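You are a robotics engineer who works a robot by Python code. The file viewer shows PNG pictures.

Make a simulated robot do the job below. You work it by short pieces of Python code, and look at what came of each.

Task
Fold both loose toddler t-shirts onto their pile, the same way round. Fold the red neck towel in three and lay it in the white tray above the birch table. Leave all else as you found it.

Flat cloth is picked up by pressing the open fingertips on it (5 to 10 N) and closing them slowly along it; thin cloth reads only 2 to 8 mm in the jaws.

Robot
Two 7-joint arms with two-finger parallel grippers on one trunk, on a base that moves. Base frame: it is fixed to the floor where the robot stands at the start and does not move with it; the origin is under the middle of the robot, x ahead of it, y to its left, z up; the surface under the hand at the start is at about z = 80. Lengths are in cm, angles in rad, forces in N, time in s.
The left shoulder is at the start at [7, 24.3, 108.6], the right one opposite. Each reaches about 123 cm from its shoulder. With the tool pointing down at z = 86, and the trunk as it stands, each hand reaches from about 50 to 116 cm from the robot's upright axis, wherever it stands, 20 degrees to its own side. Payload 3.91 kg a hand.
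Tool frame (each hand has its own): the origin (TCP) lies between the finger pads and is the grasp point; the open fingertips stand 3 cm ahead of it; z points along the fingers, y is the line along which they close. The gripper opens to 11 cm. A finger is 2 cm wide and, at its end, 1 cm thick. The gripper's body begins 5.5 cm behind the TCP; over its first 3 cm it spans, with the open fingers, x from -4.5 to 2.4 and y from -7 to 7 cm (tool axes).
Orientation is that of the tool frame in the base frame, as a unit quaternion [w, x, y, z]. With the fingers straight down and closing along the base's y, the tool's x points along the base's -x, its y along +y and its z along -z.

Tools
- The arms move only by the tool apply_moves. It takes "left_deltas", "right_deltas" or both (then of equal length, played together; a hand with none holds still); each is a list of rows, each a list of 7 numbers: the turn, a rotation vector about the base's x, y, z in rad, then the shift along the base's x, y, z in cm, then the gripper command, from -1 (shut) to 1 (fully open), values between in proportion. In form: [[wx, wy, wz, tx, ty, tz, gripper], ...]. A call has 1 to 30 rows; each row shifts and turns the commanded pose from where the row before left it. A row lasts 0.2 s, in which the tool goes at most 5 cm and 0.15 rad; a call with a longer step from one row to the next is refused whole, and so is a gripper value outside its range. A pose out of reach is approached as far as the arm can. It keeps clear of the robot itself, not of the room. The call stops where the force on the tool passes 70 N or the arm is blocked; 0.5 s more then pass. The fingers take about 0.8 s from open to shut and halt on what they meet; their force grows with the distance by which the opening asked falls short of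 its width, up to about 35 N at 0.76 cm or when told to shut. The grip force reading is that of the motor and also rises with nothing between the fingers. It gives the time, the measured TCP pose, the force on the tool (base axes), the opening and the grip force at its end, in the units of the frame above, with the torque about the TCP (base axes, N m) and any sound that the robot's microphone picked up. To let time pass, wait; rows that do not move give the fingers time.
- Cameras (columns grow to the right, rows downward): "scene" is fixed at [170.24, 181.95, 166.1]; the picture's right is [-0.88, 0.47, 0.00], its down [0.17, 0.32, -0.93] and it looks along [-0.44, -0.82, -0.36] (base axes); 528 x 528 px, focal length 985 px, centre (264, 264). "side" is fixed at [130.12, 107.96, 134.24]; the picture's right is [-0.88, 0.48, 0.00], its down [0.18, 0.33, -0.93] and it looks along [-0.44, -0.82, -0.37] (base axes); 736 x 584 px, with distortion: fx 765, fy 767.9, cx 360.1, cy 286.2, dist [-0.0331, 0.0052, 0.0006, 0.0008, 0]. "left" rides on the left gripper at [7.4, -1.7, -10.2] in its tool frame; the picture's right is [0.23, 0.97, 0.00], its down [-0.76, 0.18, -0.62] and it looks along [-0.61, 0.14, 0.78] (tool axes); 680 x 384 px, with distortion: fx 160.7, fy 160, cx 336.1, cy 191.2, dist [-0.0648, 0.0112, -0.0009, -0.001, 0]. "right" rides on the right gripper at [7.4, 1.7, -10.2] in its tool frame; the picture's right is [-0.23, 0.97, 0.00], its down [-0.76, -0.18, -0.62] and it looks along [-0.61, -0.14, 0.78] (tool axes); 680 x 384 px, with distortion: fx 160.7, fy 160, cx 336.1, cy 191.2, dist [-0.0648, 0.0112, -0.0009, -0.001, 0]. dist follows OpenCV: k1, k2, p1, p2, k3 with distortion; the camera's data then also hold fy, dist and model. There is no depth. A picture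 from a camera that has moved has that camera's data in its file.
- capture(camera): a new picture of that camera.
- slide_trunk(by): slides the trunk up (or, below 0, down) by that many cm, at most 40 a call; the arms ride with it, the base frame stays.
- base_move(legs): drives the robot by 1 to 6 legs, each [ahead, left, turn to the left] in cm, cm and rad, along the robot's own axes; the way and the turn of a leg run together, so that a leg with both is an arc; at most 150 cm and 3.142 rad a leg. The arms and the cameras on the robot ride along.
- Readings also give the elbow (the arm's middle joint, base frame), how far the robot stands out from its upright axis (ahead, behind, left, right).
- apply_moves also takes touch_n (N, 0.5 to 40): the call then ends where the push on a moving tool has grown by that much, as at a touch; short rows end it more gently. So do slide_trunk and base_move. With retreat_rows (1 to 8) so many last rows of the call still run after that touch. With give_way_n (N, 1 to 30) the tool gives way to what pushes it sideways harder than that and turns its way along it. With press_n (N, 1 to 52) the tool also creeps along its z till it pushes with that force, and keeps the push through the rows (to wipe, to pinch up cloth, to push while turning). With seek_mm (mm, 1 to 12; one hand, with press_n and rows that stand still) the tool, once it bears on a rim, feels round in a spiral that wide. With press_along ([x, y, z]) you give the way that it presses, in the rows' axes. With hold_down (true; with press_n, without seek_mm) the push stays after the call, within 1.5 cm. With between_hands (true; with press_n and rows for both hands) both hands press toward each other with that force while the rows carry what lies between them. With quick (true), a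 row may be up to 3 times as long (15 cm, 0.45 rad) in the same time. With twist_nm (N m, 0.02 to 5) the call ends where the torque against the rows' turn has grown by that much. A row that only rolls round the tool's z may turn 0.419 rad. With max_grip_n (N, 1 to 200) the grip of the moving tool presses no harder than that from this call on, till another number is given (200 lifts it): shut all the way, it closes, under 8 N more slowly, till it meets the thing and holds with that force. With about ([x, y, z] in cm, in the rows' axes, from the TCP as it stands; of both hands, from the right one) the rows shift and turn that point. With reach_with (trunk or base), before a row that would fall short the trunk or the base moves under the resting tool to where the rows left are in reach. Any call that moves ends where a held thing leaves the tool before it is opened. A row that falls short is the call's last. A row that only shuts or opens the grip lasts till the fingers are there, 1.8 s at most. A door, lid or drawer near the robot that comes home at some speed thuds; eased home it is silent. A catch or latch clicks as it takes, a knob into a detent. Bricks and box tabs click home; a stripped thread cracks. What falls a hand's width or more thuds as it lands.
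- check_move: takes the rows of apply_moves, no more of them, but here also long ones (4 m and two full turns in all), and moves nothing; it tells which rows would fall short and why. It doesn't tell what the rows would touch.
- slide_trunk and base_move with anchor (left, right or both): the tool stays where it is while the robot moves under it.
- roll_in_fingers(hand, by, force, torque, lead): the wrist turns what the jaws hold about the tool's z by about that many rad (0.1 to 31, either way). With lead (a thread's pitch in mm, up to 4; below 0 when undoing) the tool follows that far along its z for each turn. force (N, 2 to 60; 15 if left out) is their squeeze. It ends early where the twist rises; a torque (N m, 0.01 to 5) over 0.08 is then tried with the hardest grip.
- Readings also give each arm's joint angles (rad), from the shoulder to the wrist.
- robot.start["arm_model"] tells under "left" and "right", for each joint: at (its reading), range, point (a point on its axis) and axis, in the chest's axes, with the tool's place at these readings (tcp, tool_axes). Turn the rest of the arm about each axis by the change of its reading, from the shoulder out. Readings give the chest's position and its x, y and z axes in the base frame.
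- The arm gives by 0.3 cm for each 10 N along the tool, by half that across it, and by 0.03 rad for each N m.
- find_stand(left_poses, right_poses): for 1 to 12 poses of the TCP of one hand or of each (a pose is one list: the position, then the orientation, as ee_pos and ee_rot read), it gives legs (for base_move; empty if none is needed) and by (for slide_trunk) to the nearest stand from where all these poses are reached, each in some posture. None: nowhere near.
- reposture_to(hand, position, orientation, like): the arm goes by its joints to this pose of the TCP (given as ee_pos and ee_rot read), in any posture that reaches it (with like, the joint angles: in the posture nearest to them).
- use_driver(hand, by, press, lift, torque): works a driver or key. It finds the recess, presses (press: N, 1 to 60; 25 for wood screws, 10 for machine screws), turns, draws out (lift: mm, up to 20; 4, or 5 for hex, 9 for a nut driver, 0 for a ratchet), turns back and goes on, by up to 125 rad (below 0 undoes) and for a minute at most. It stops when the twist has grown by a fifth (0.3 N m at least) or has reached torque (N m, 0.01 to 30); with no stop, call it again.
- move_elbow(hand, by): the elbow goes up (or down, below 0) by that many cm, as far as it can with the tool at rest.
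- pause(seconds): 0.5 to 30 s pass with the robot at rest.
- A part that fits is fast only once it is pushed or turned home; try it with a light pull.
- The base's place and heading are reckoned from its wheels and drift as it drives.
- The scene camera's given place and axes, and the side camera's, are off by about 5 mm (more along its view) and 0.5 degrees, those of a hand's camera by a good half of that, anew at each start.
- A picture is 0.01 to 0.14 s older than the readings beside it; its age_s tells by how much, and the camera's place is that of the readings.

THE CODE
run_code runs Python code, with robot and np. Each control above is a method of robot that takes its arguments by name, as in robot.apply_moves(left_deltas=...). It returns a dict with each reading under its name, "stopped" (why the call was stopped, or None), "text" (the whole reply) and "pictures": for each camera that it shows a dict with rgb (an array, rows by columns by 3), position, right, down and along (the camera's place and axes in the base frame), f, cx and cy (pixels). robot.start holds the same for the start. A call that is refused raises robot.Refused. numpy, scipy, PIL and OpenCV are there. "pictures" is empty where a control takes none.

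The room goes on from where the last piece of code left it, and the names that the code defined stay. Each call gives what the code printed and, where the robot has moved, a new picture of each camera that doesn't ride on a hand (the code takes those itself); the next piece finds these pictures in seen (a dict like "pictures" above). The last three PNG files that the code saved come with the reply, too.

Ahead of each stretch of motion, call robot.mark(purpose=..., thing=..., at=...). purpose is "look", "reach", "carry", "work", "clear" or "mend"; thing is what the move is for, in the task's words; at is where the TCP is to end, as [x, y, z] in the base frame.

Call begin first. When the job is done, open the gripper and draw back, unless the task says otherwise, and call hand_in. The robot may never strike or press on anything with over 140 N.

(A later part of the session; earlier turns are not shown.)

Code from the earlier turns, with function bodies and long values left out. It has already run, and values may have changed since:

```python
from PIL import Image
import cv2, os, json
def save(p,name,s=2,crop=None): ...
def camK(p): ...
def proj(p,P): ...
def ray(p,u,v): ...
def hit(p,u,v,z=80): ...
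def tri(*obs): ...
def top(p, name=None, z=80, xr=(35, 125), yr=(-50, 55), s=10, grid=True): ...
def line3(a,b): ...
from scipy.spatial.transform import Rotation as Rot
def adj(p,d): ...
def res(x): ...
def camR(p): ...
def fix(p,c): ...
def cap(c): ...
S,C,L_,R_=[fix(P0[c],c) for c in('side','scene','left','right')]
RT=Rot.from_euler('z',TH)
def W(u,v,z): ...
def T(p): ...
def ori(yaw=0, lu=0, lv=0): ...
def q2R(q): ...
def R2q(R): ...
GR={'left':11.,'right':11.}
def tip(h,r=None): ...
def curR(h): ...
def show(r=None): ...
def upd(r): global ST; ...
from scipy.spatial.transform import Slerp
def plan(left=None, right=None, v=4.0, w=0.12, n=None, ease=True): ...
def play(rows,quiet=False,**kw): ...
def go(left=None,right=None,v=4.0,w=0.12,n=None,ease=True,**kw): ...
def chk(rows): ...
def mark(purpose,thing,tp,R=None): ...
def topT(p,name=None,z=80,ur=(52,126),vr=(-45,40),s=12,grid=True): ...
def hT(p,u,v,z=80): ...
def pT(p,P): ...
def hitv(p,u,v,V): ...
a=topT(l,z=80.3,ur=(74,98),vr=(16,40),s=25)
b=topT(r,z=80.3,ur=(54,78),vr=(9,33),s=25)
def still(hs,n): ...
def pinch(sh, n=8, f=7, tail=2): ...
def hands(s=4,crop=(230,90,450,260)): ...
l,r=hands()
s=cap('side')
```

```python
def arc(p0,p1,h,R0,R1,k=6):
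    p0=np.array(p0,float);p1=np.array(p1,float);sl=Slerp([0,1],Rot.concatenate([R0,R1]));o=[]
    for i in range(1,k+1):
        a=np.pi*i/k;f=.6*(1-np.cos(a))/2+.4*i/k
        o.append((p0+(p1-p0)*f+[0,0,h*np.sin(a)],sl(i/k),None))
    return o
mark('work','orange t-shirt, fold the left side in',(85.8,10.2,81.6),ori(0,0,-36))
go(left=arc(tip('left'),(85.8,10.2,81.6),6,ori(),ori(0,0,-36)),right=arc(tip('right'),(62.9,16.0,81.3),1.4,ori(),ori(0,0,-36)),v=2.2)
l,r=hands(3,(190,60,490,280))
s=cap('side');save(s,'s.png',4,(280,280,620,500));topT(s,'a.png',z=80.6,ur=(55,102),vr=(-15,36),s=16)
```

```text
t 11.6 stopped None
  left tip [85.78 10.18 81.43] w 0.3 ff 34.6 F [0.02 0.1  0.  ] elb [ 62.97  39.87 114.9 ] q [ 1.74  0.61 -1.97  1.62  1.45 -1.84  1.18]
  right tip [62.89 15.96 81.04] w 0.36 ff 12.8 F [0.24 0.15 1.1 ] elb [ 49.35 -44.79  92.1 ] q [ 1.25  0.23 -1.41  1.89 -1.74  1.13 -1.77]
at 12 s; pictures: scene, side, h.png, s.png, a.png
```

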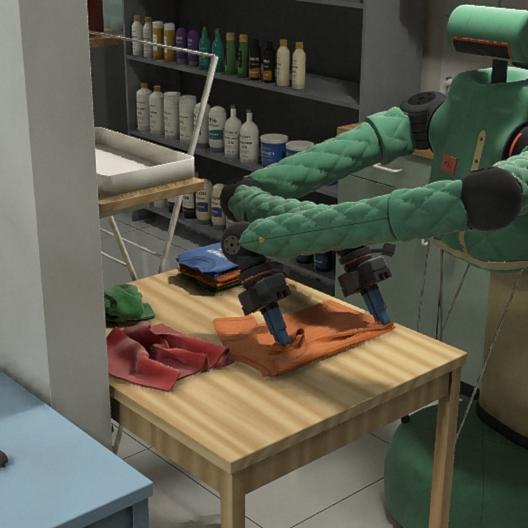

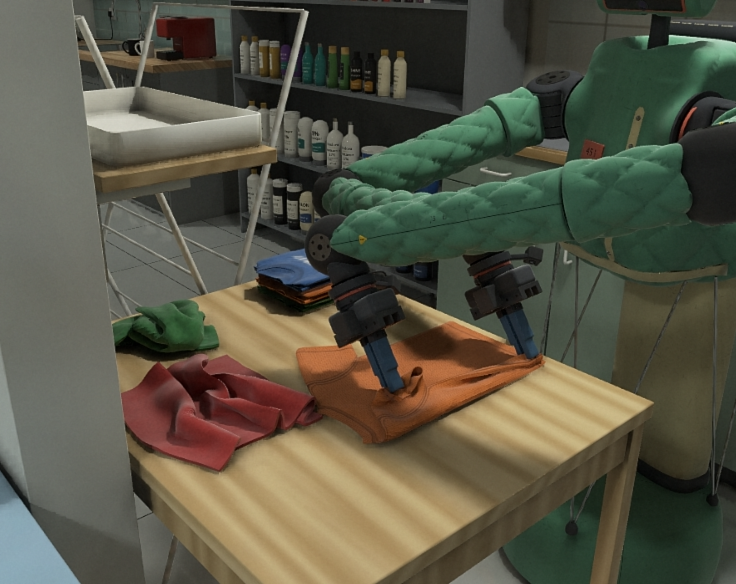

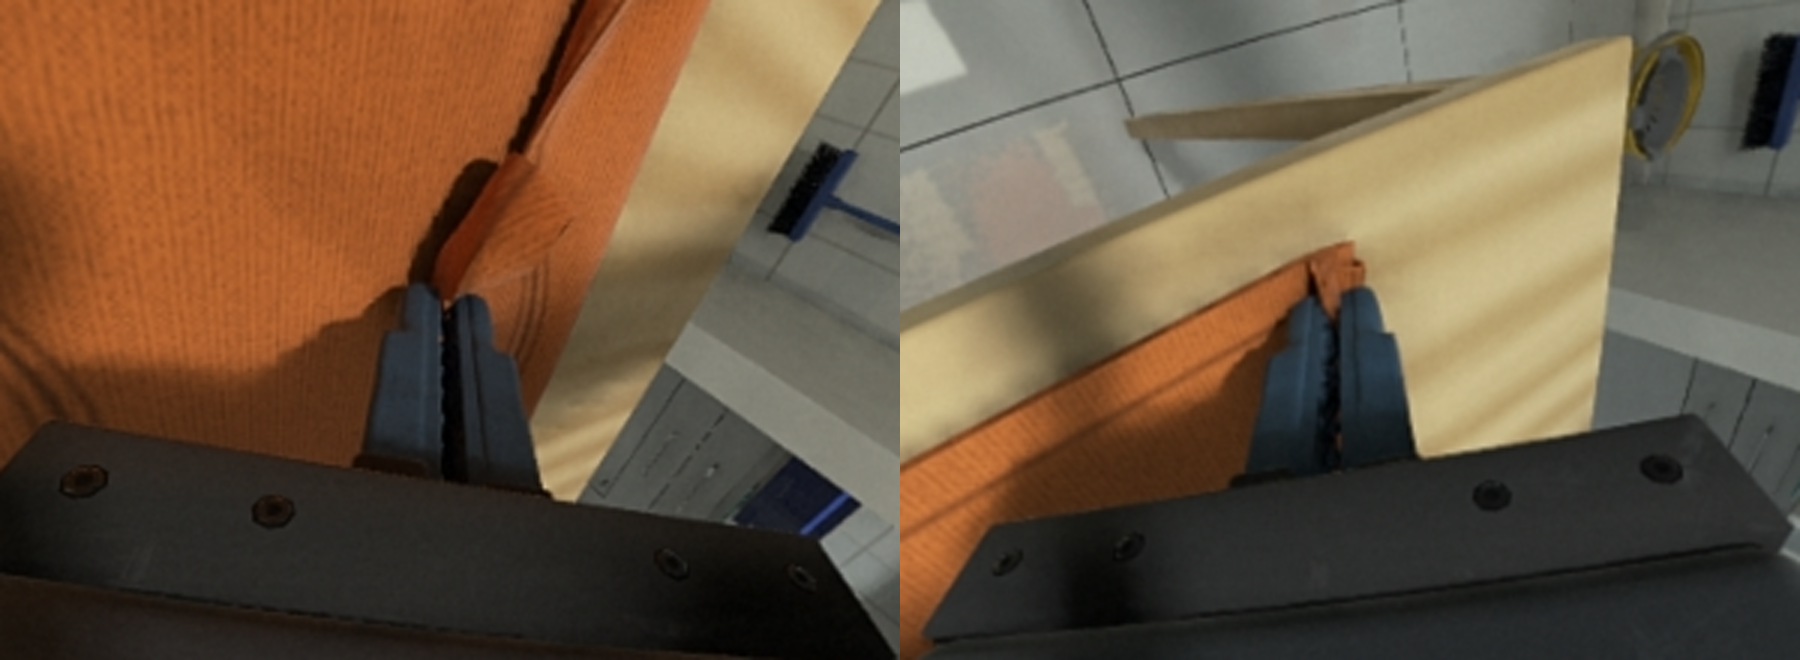

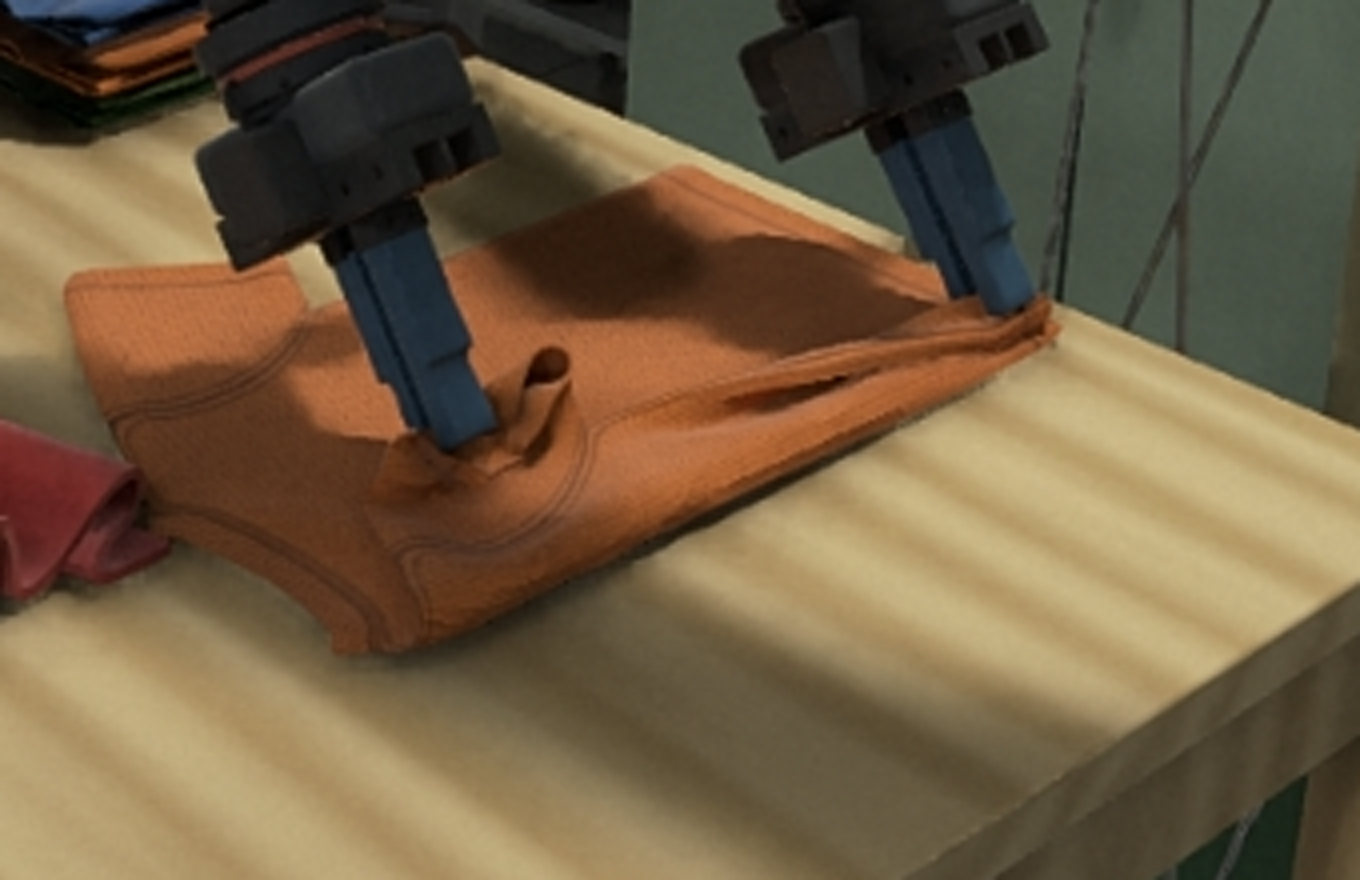

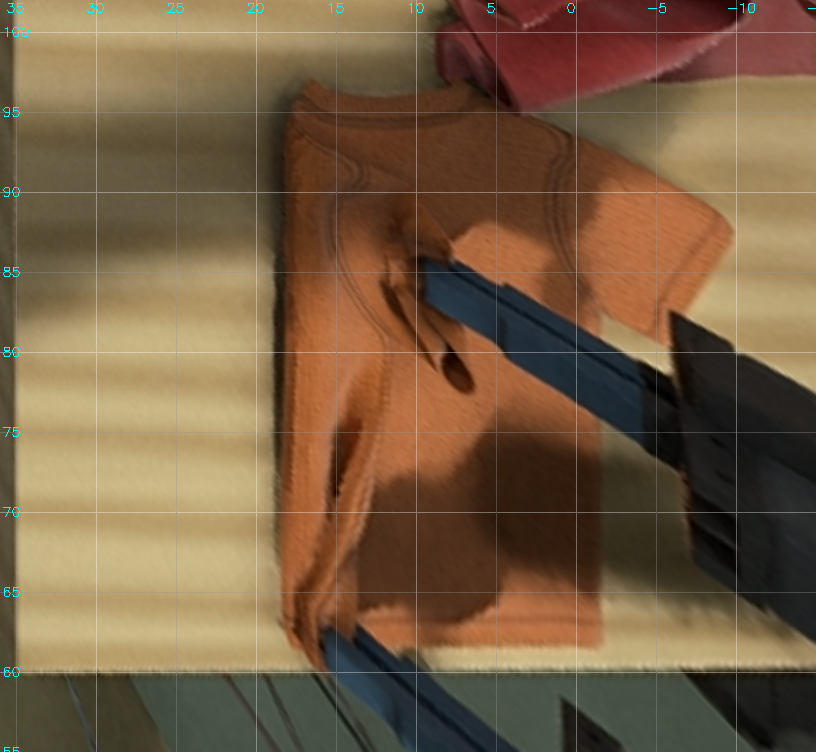

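```python
mark('clear','orange t-shirt, left side',(85.8,2,86))
go(left=[((85.8,9.3,81.7),ori(0,0,-24),2.2),((85.8,4.0,81.5),ori(0,0,-5),4.0),((85.8,1.5,86),ori(),4.0)],
   right=[((62.9,15.1,81.6),ori(0,0,-24),2.2),((62.9,10.2,81.3),ori(0,0,-5),3.6),((62.9,6.5,86),ori(),3.6)],v=1.8)
l,r=hands(3,(190,60,490,280))
s=cap('side');save(s,'s.png',4,(280,280,620,500));topT(s,'a.png',z=80.6,ur=(55,102),vr=(-15,36),s=16)
```

```text
t 14.1 stopped None
  left tip [85.84  1.49 85.95] w 3.99 ff 0.1 F [ 0.08 -0.12  0.1 ] elb [ 60.89  45.25 112.9 ] q [ 1.69  0.73 -1.72  1.67  1.64 -1.49  1.15]
  right tip [62.92  6.46 85.98] w 3.57 ff 0.0 F [0.  0.  0.1] elb [ 52.76 -42.79 106.8 ] q [ 1.54  0.18 -1.53  1.87 -1.61  1.61 -1.68]
at 14 s; pictures: scene, side, h.png, s.png, a.png
```

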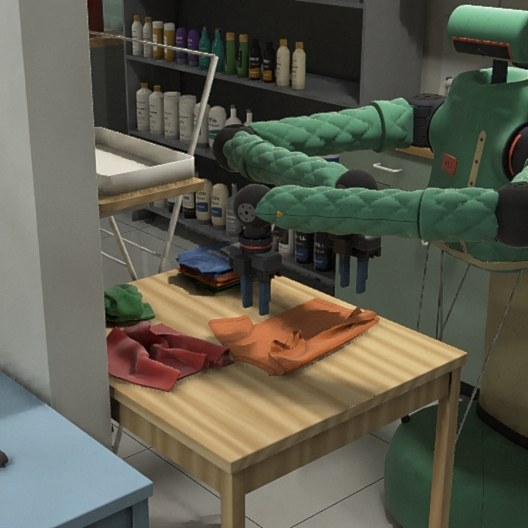

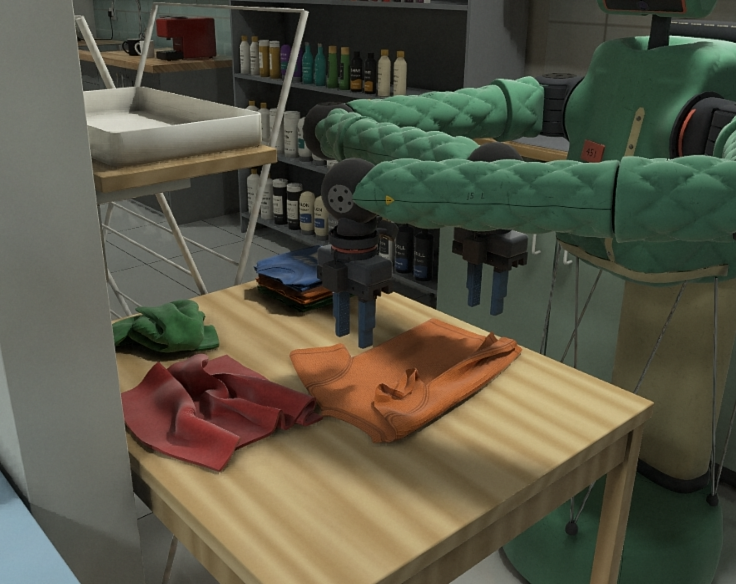

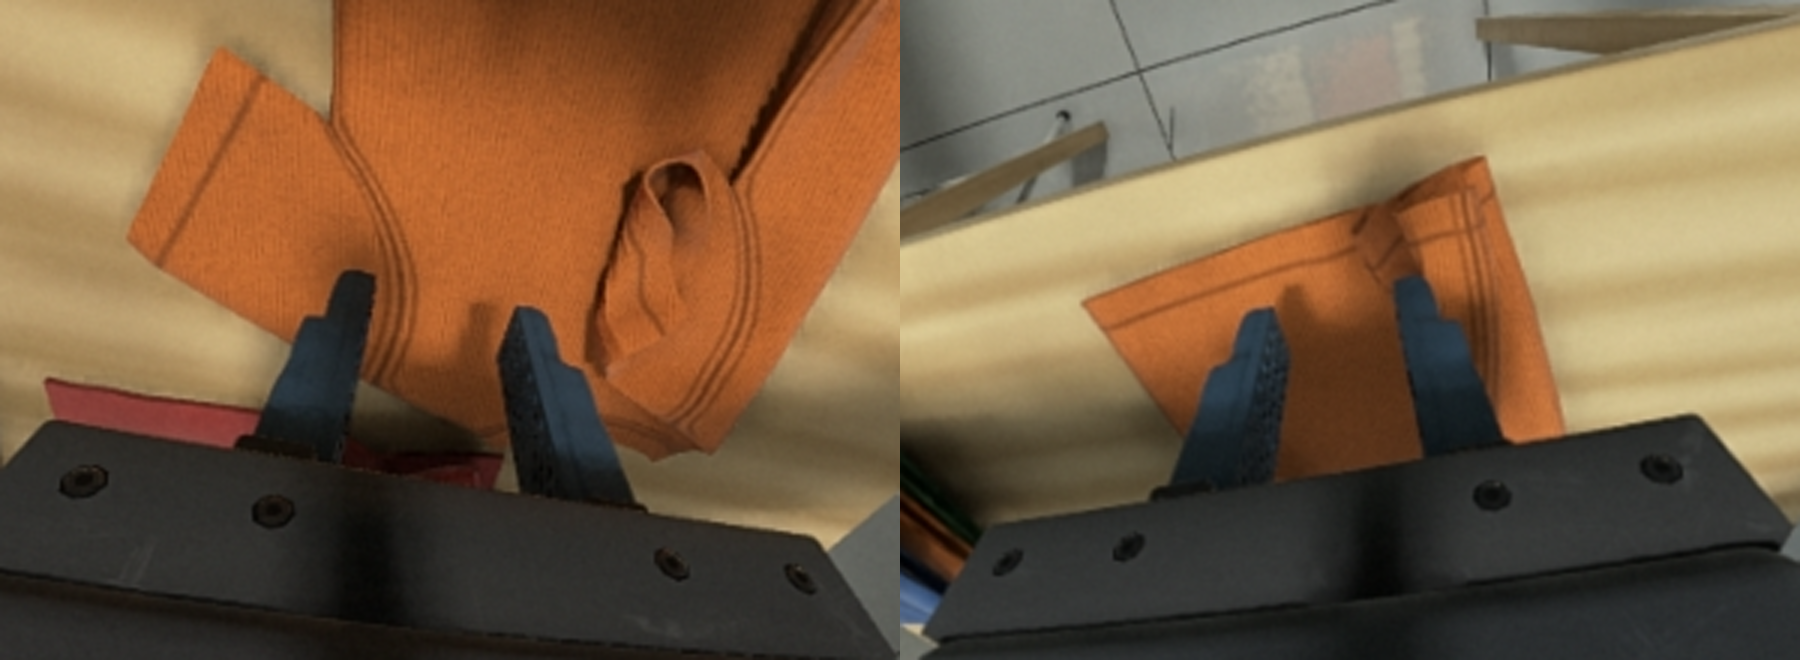

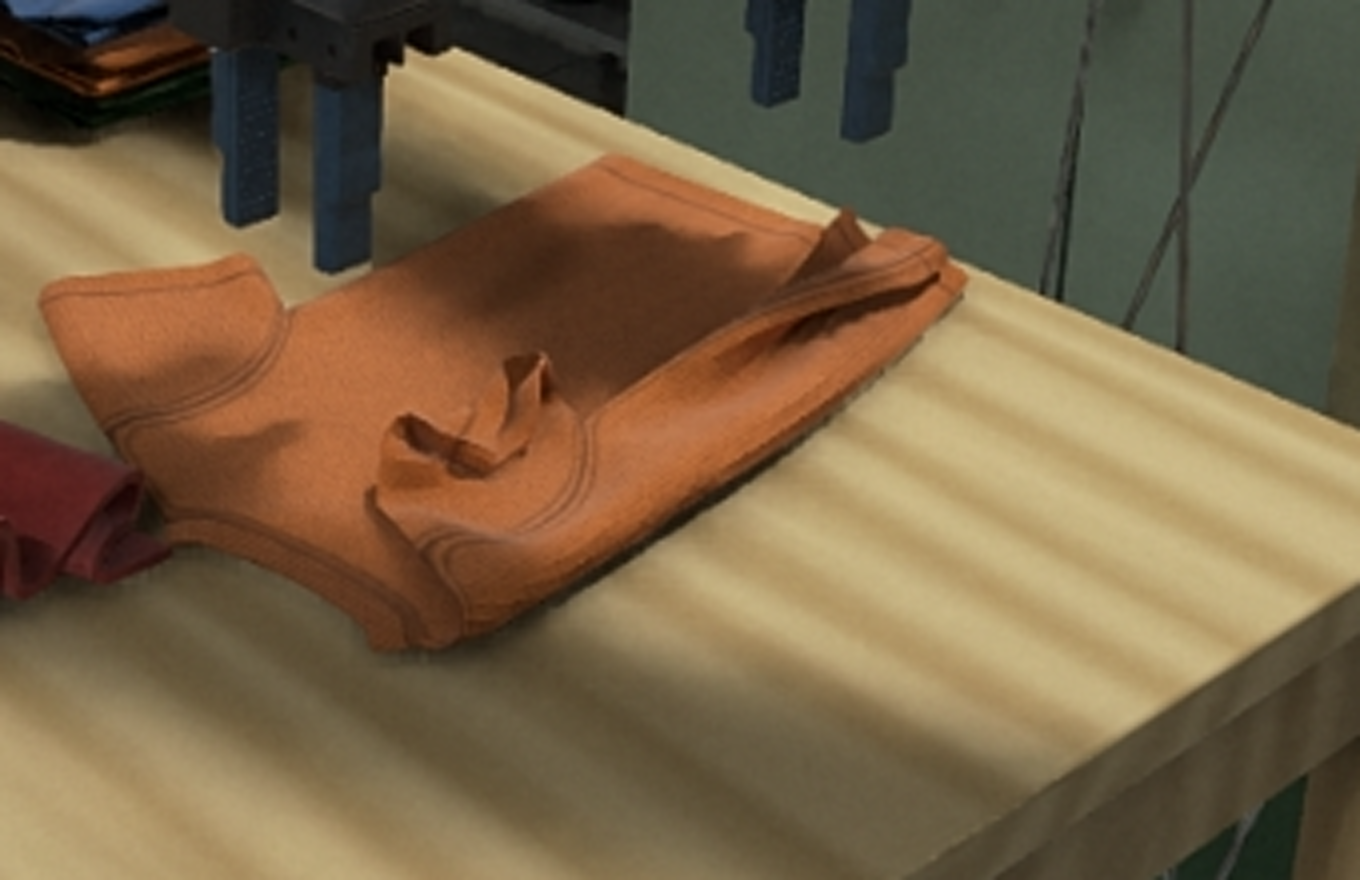

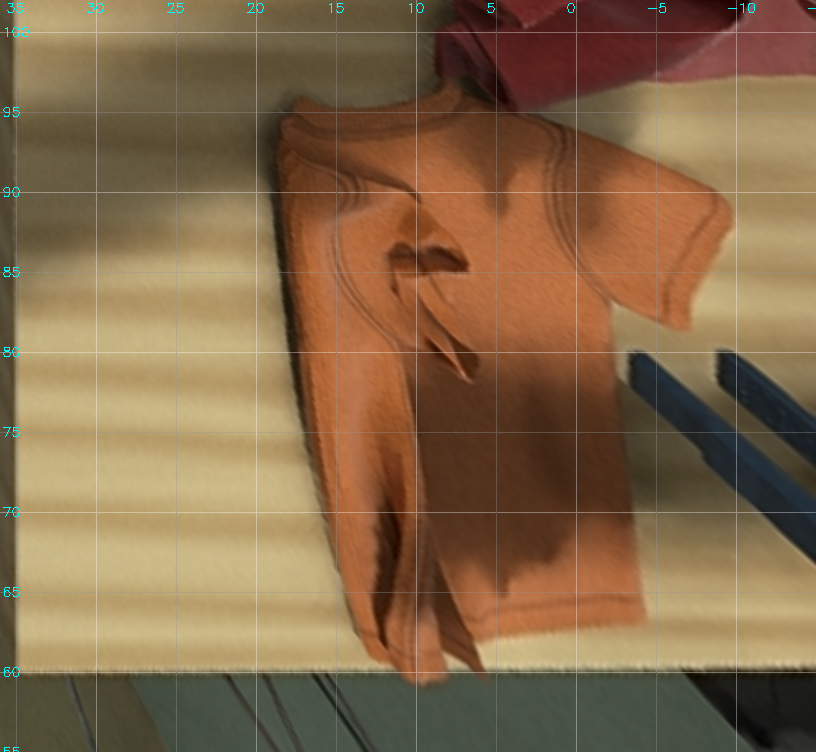

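```python
a=topT(l,z=80.8,ur=(58,100),vr=(-12,24),s=22);b=topT(r,z=80.8,ur=(58,100),vr=(-12,24),s=22)
Image.fromarray(np.hstack([a,b])).save('a.png')
save(s,'s.png',10,(440,315,540,400));save(r,'r.png',9,(310,90,440,210))
```

```text
at 14 s; pictures: a.png, s.png, r.png
```

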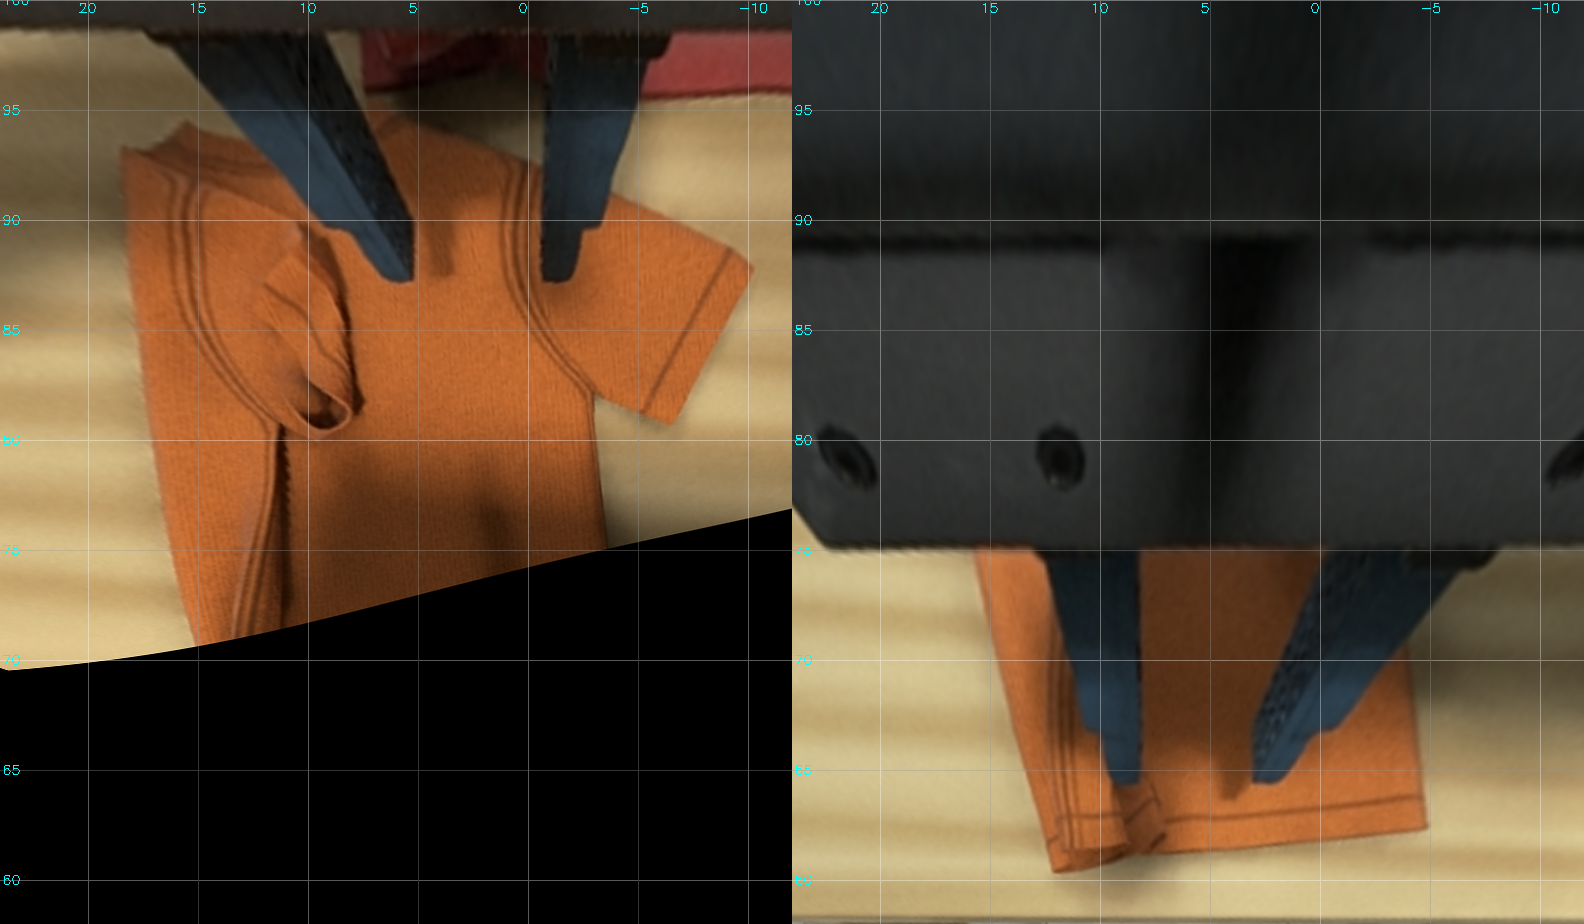

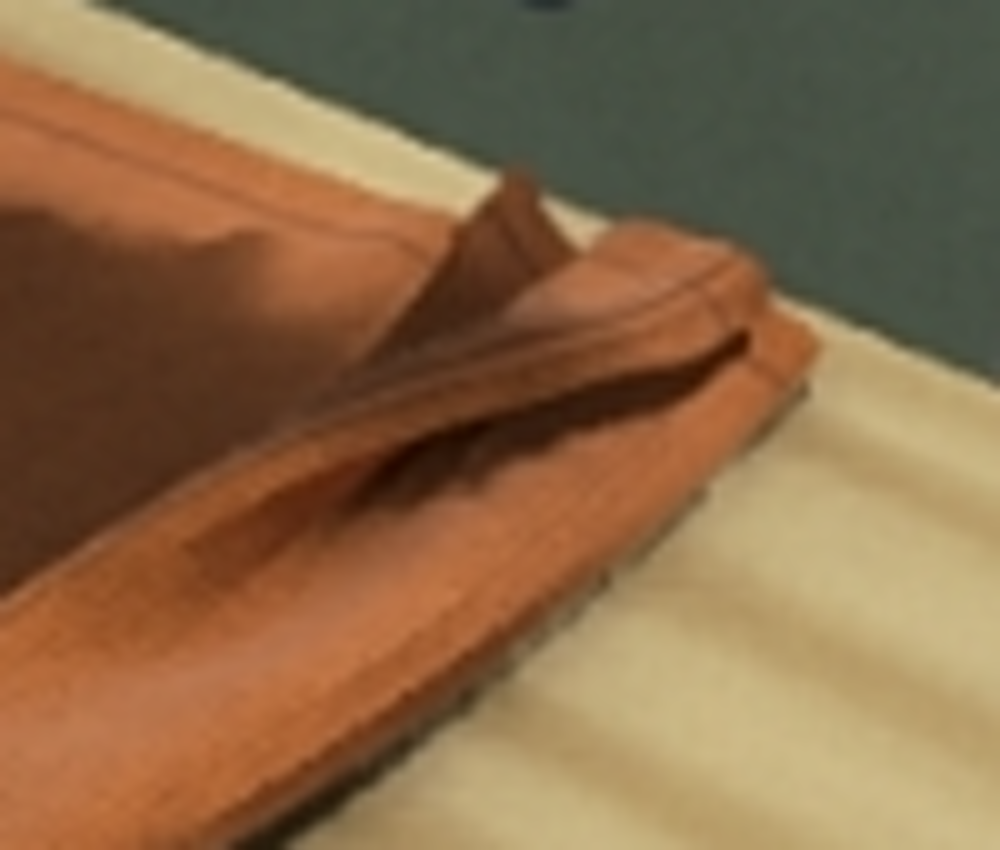

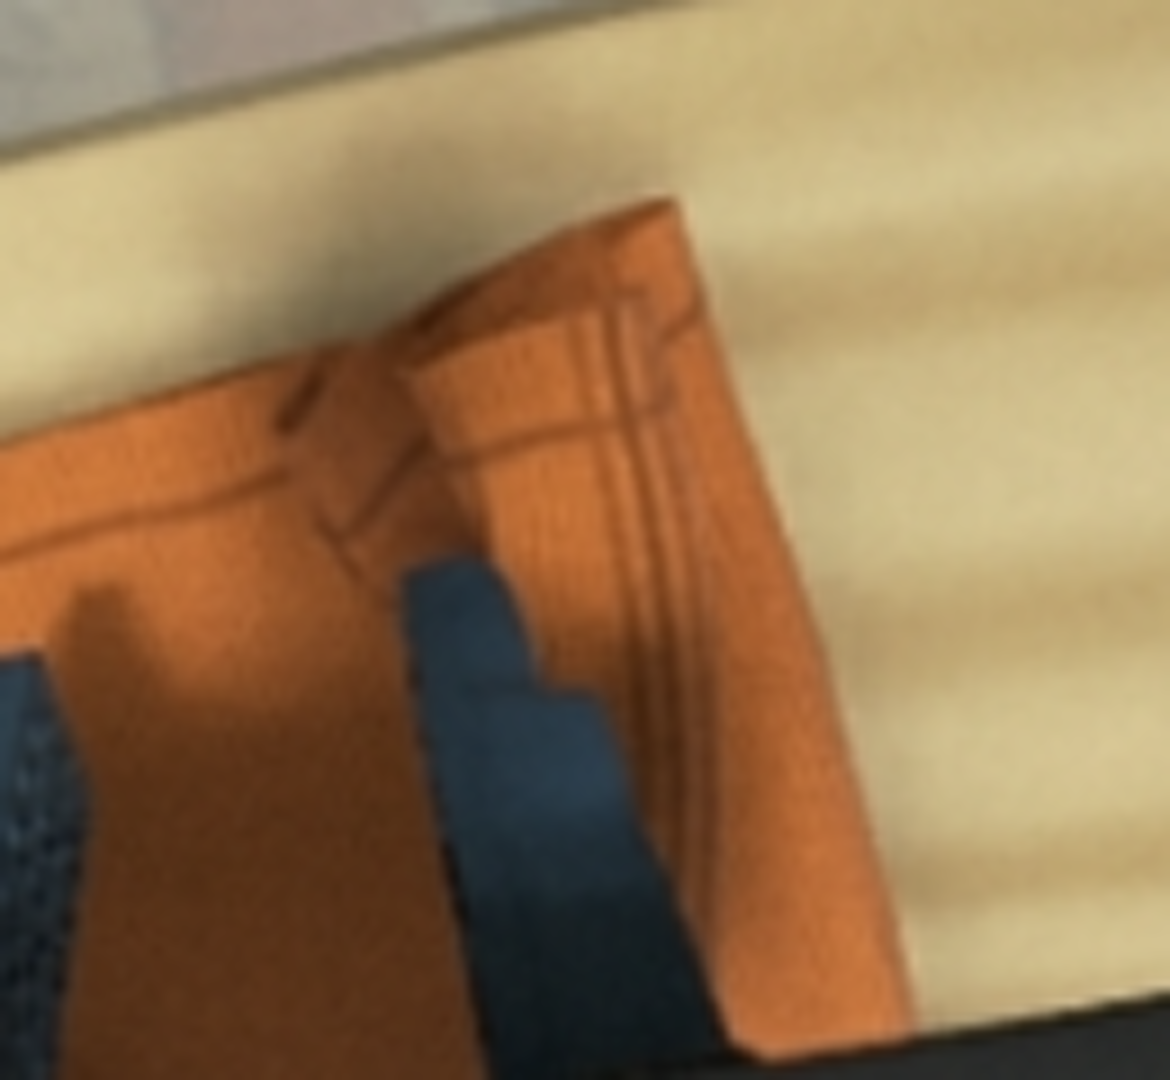

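```python
mark('mend','orange t-shirt, smooth the curled sleeve and hem',(84.5,14,80.6))
go(left=[((84.8,11,86.5),ori(3),1.0),((84.6,14,84.5),ori(3),0.3),((84.6,14,81.6),ori(3),0.3)],right=[((62.8,9,85.5),ori(5),1.5),((62.7,9.7,84),ori(5),1.0),((62.7,9.7,81.6),ori(5),1.0)],v=3)
play(still(['left','right'],4),press_n=3)
def spread(sh,to,n=8,f=3):
    rows={}
    for h,d in sh.items():
        d=RT.apply(np.array(d,float))/n
        rows[h+'_deltas']=[[0,0,0,*d,(GR[h]+(to[h]-GR[h])*(i+1)/n)/5.5-1] for i in range(n)]
    return play(rows,press_n=f)
l,r=hands(3,(190,60,490,280))
```

```text
t 16.4 stopped None
  left tip [84.58 14.01 81.62] w 1.17 ff 0.1 F [ 0.05 -0.22  0.  ] elb [ 55.33  54.79 110.8 ] q [ 1.66  0.93 -1.76  1.76  1.59 -1.44  1.1 ]
  right tip [62.7   9.72 81.63] w 1.02 ff 0.0 F [-0.15  0.24  0.  ] elb [ 53.63 -39.8  104.3 ] q [ 1.5   0.12 -1.57  1.83 -1.65  1.57 -1.75]
t 17.7 stopped None
  left tip [84.63 13.96 81.12] w 0.33 ff 0.0 F [ 0.1  -0.02  0.  ] elb [ 55.4   54.67 110.6 ] q [ 1.65  0.93 -1.76  1.76  1.59 -1.44  1.09]
  right tip [62.75  9.72 81.23] w 1.02 ff 0.0 F [-0.17  0.14  0.3 ] elb [ 53.63 -39.8  104.1 ] q [ 1.49  0.12 -1.58  1.82 -1.66  1.57 -1.75]
at 18 s; pictures: scene, side, h.png
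```

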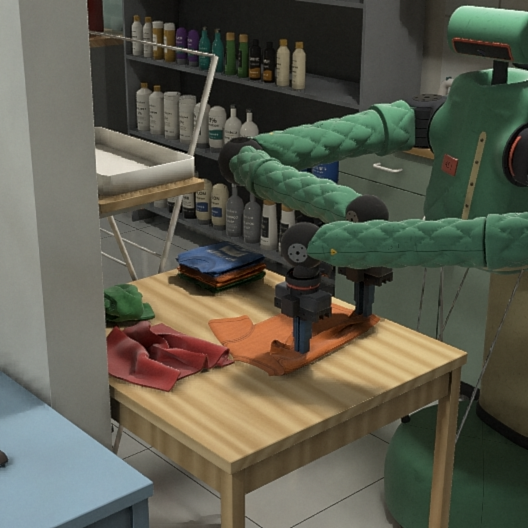

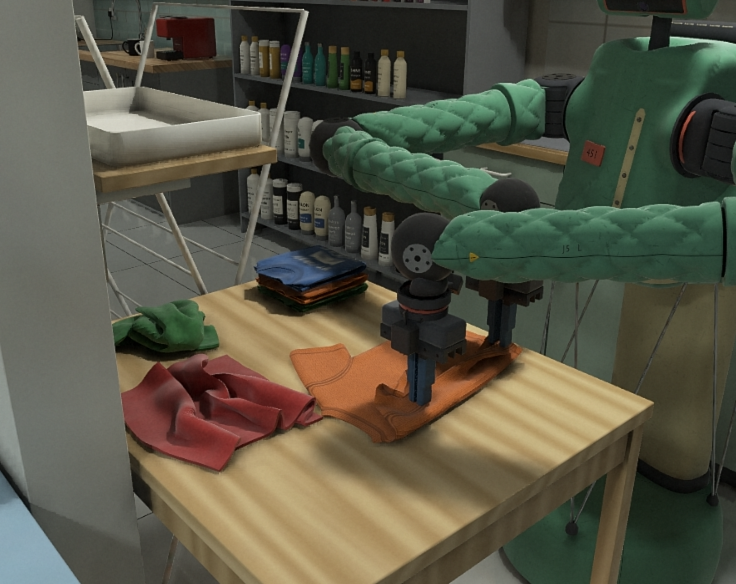

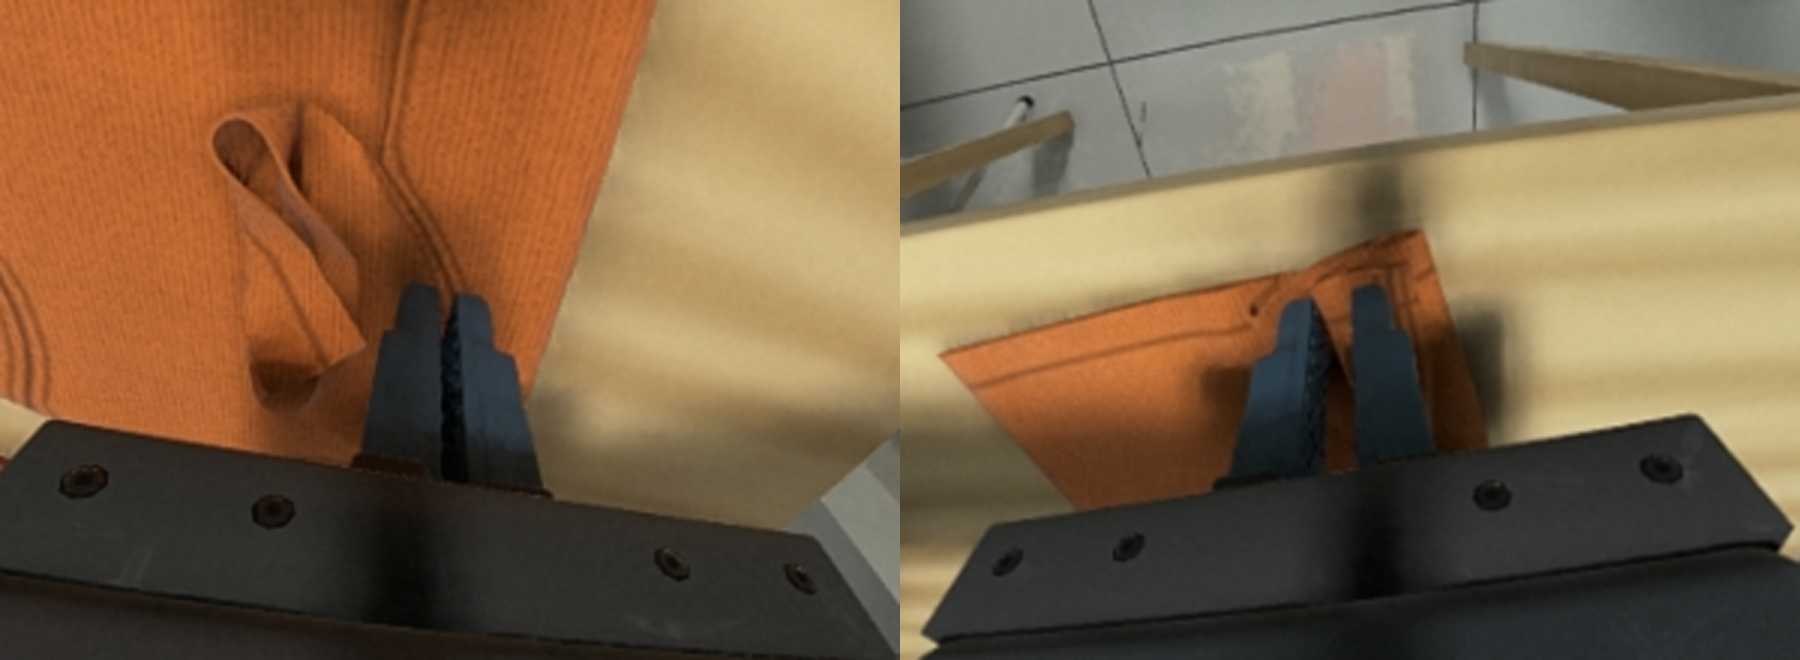

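```python
rows={'left_deltas':[[0,0,0,0,0,-.25,GR['left']/5.5-1]]*2+still(['left'],2)['left_deltas'],'right_deltas':[[0,0,0,0,0,-.2,GR['right']/5.5-1]]*2+still(['right'],2)['right_deltas']}
play(rows,press_n=3)
spread({'left':(0.25,-4.4,0),'right':(0,0,0)},{'left':9.1,'right':1.0},n=10,f=3)
l,r=hands(3,(190,60,490,280))
s=cap('side');save(s,'s.png',4,(280,280,620,500))
```

```text
t 18.9 stopped None
  left tip [84.6  13.94 80.41] w 0.33 ff 0.0 F [-0.95  0.31  3.9 ] elb [ 55.5   54.65 110.2 ] q [ 1.64  0.93 -1.76  1.76  1.58 -1.43  1.09]
  right tip [62.7   9.71 80.58] w 1.02 ff 0.0 F [-0.12 -0.08  3.1 ] elb [ 53.53 -39.78 103.7 ] q [ 1.49  0.12 -1.58  1.82 -1.66  1.57 -1.75]
t 21.3 stopped None
  left tip [84.86  9.66 80.44] w 9.12 ff 0.1 F [0.21 1.39 3.3 ] elb [ 57.59  51.62 110.  ] q [ 1.63  0.86 -1.75  1.74  1.58 -1.43  1.15]
  right tip [62.71  9.7  80.59] w 1.02 ff 0.2 F [-0.14 -0.17  2.8 ] elb [ 53.53 -39.78 103.8 ] q [ 1.49  0.12 -1.58  1.82 -1.66  1.57 -1.75]
at 22 s; pictures: scene, side, h.png, s.png
```

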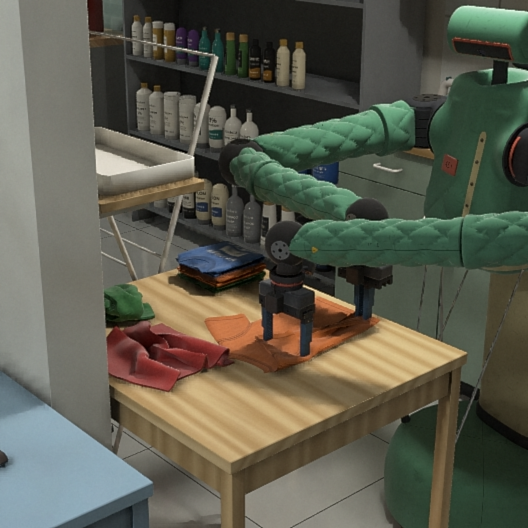

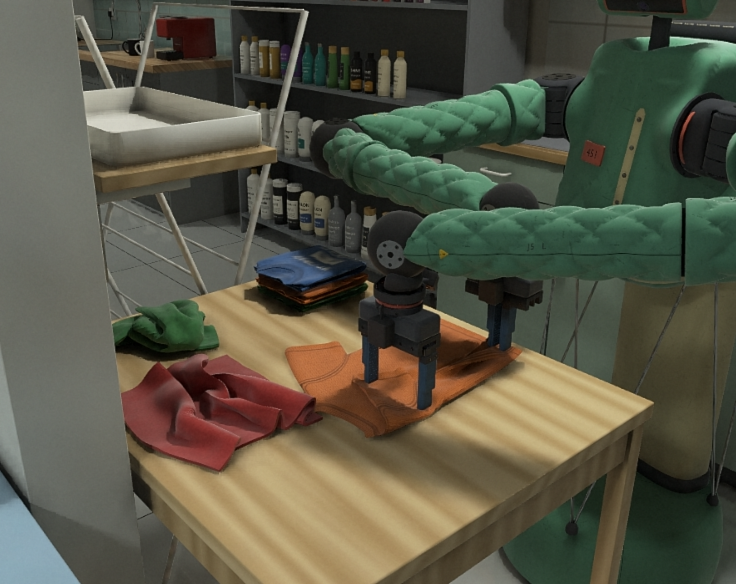

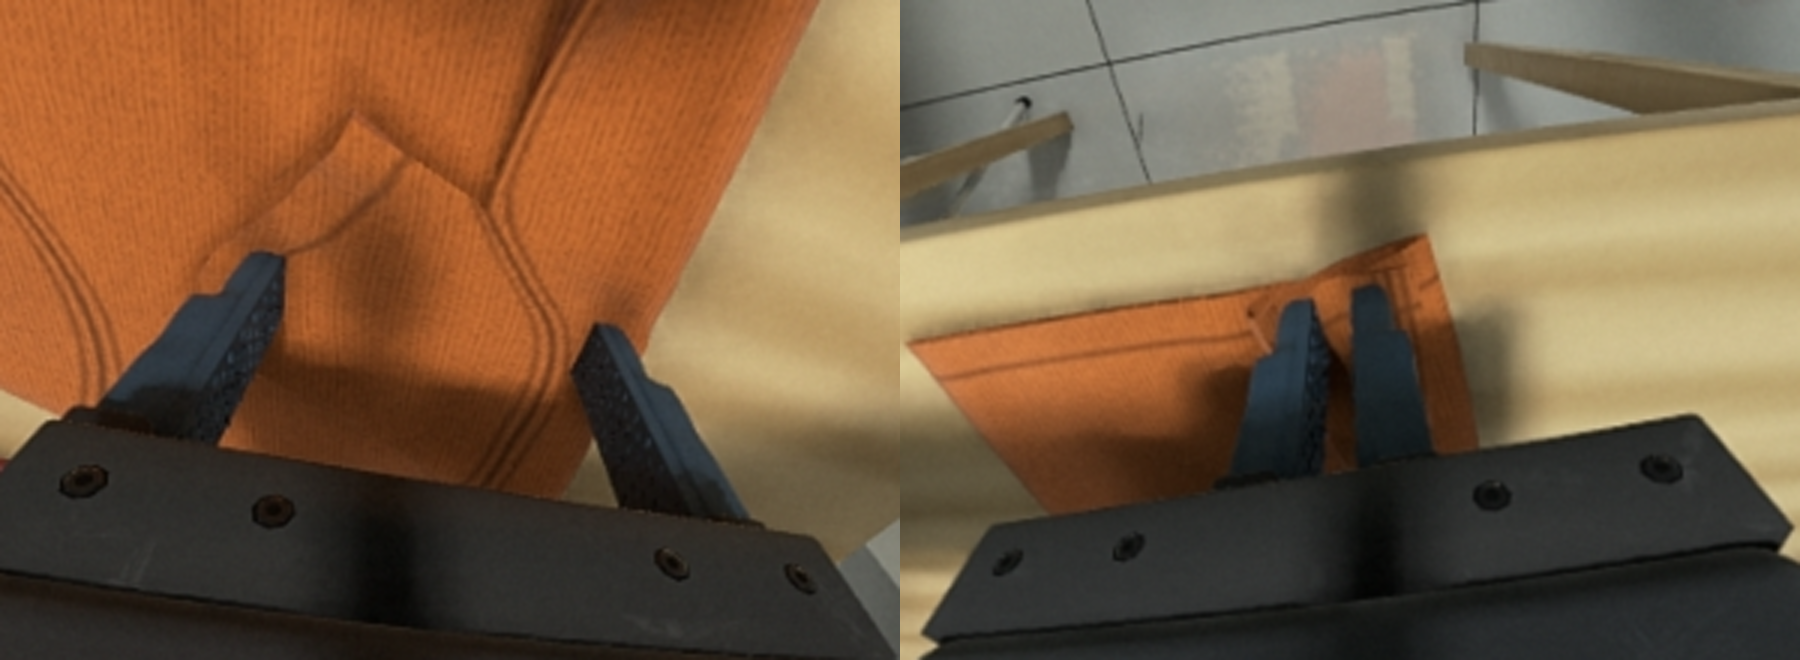

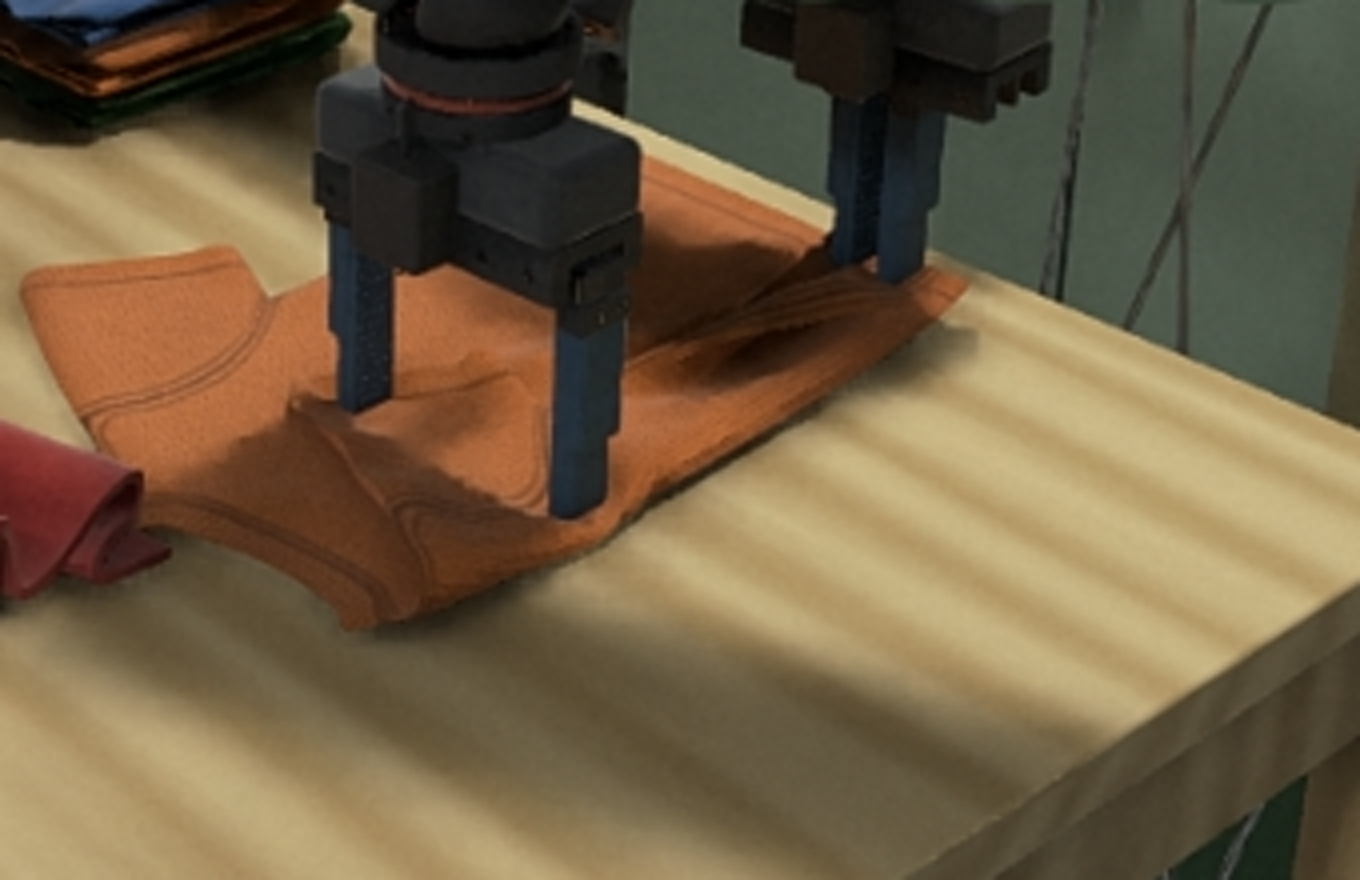

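```python
topT(s,'a.png',z=80.3,ur=(55,102),vr=(-18,26),s=16)
print(hT(s,280+22/4,280+278/4,80.3),hT(s,280+232/4,280+246/4,80.3),hT(s,280+272/4,280+298/4,80.3),hT(r,190+10/3,60+343/3,80.3))
mark('reach','orange t-shirt, right sleeve and hem corner',(85.8,-8.5,83))
go(left=[((84.9,9.4,84),ori(3),8),((85.3,2,86.5),ori(2),5),((85.6,-8.5,84),ori(1),3.0)],right=[((62.7,9.6,84),ori(4),1.6),((63.2,3,86),ori(2),2.4),((63.8,-3.4,83.5),ori(1),2.4)],v=3.5)
def tops(l,r,zl,ul,vl,ur_,vr_,s=25):
    a=topT(l,z=zl,ur=ul,vr=vl,s=s);b=topT(r,z=zl,ur=ur_,vr=vr_,s=s);Image.fromarray(np.hstack([a,b])).save('h.png')
l=cap('left');r=cap('right');tops(l,r,80.3,(72,98),(-16,20),(55,81),(-16,20),s=22)
s=cap('side');save(s,'s.png',4,(260,280,600,500))
```

```text
[ 89.06 -11.13  80.3 ] [80.97 -8.05 80.3 ] [82.66 -3.55 80.3 ] [61.62 -5.05 80.3 ]
t 24.4 stopped None
  left tip [85.58 -8.55 83.95] w 2.91 ff 0.1 F [ 0.   0.  -0.1] elb [ 64.11  37.16 111.8 ] q [ 1.65  0.57 -1.71  1.58  1.62 -1.46  1.24]
  right tip [63.78 -3.46 83.4 ] w 2.43 ff 0.2 F [-0.25  0.26  0.3 ] elb [ 48.75 -51.63 105.4 ] q [ 1.51  0.36 -1.55  1.95 -1.64  1.58 -1.79]
at 24 s; pictures: scene, side, a.png, h.png, s.png
```

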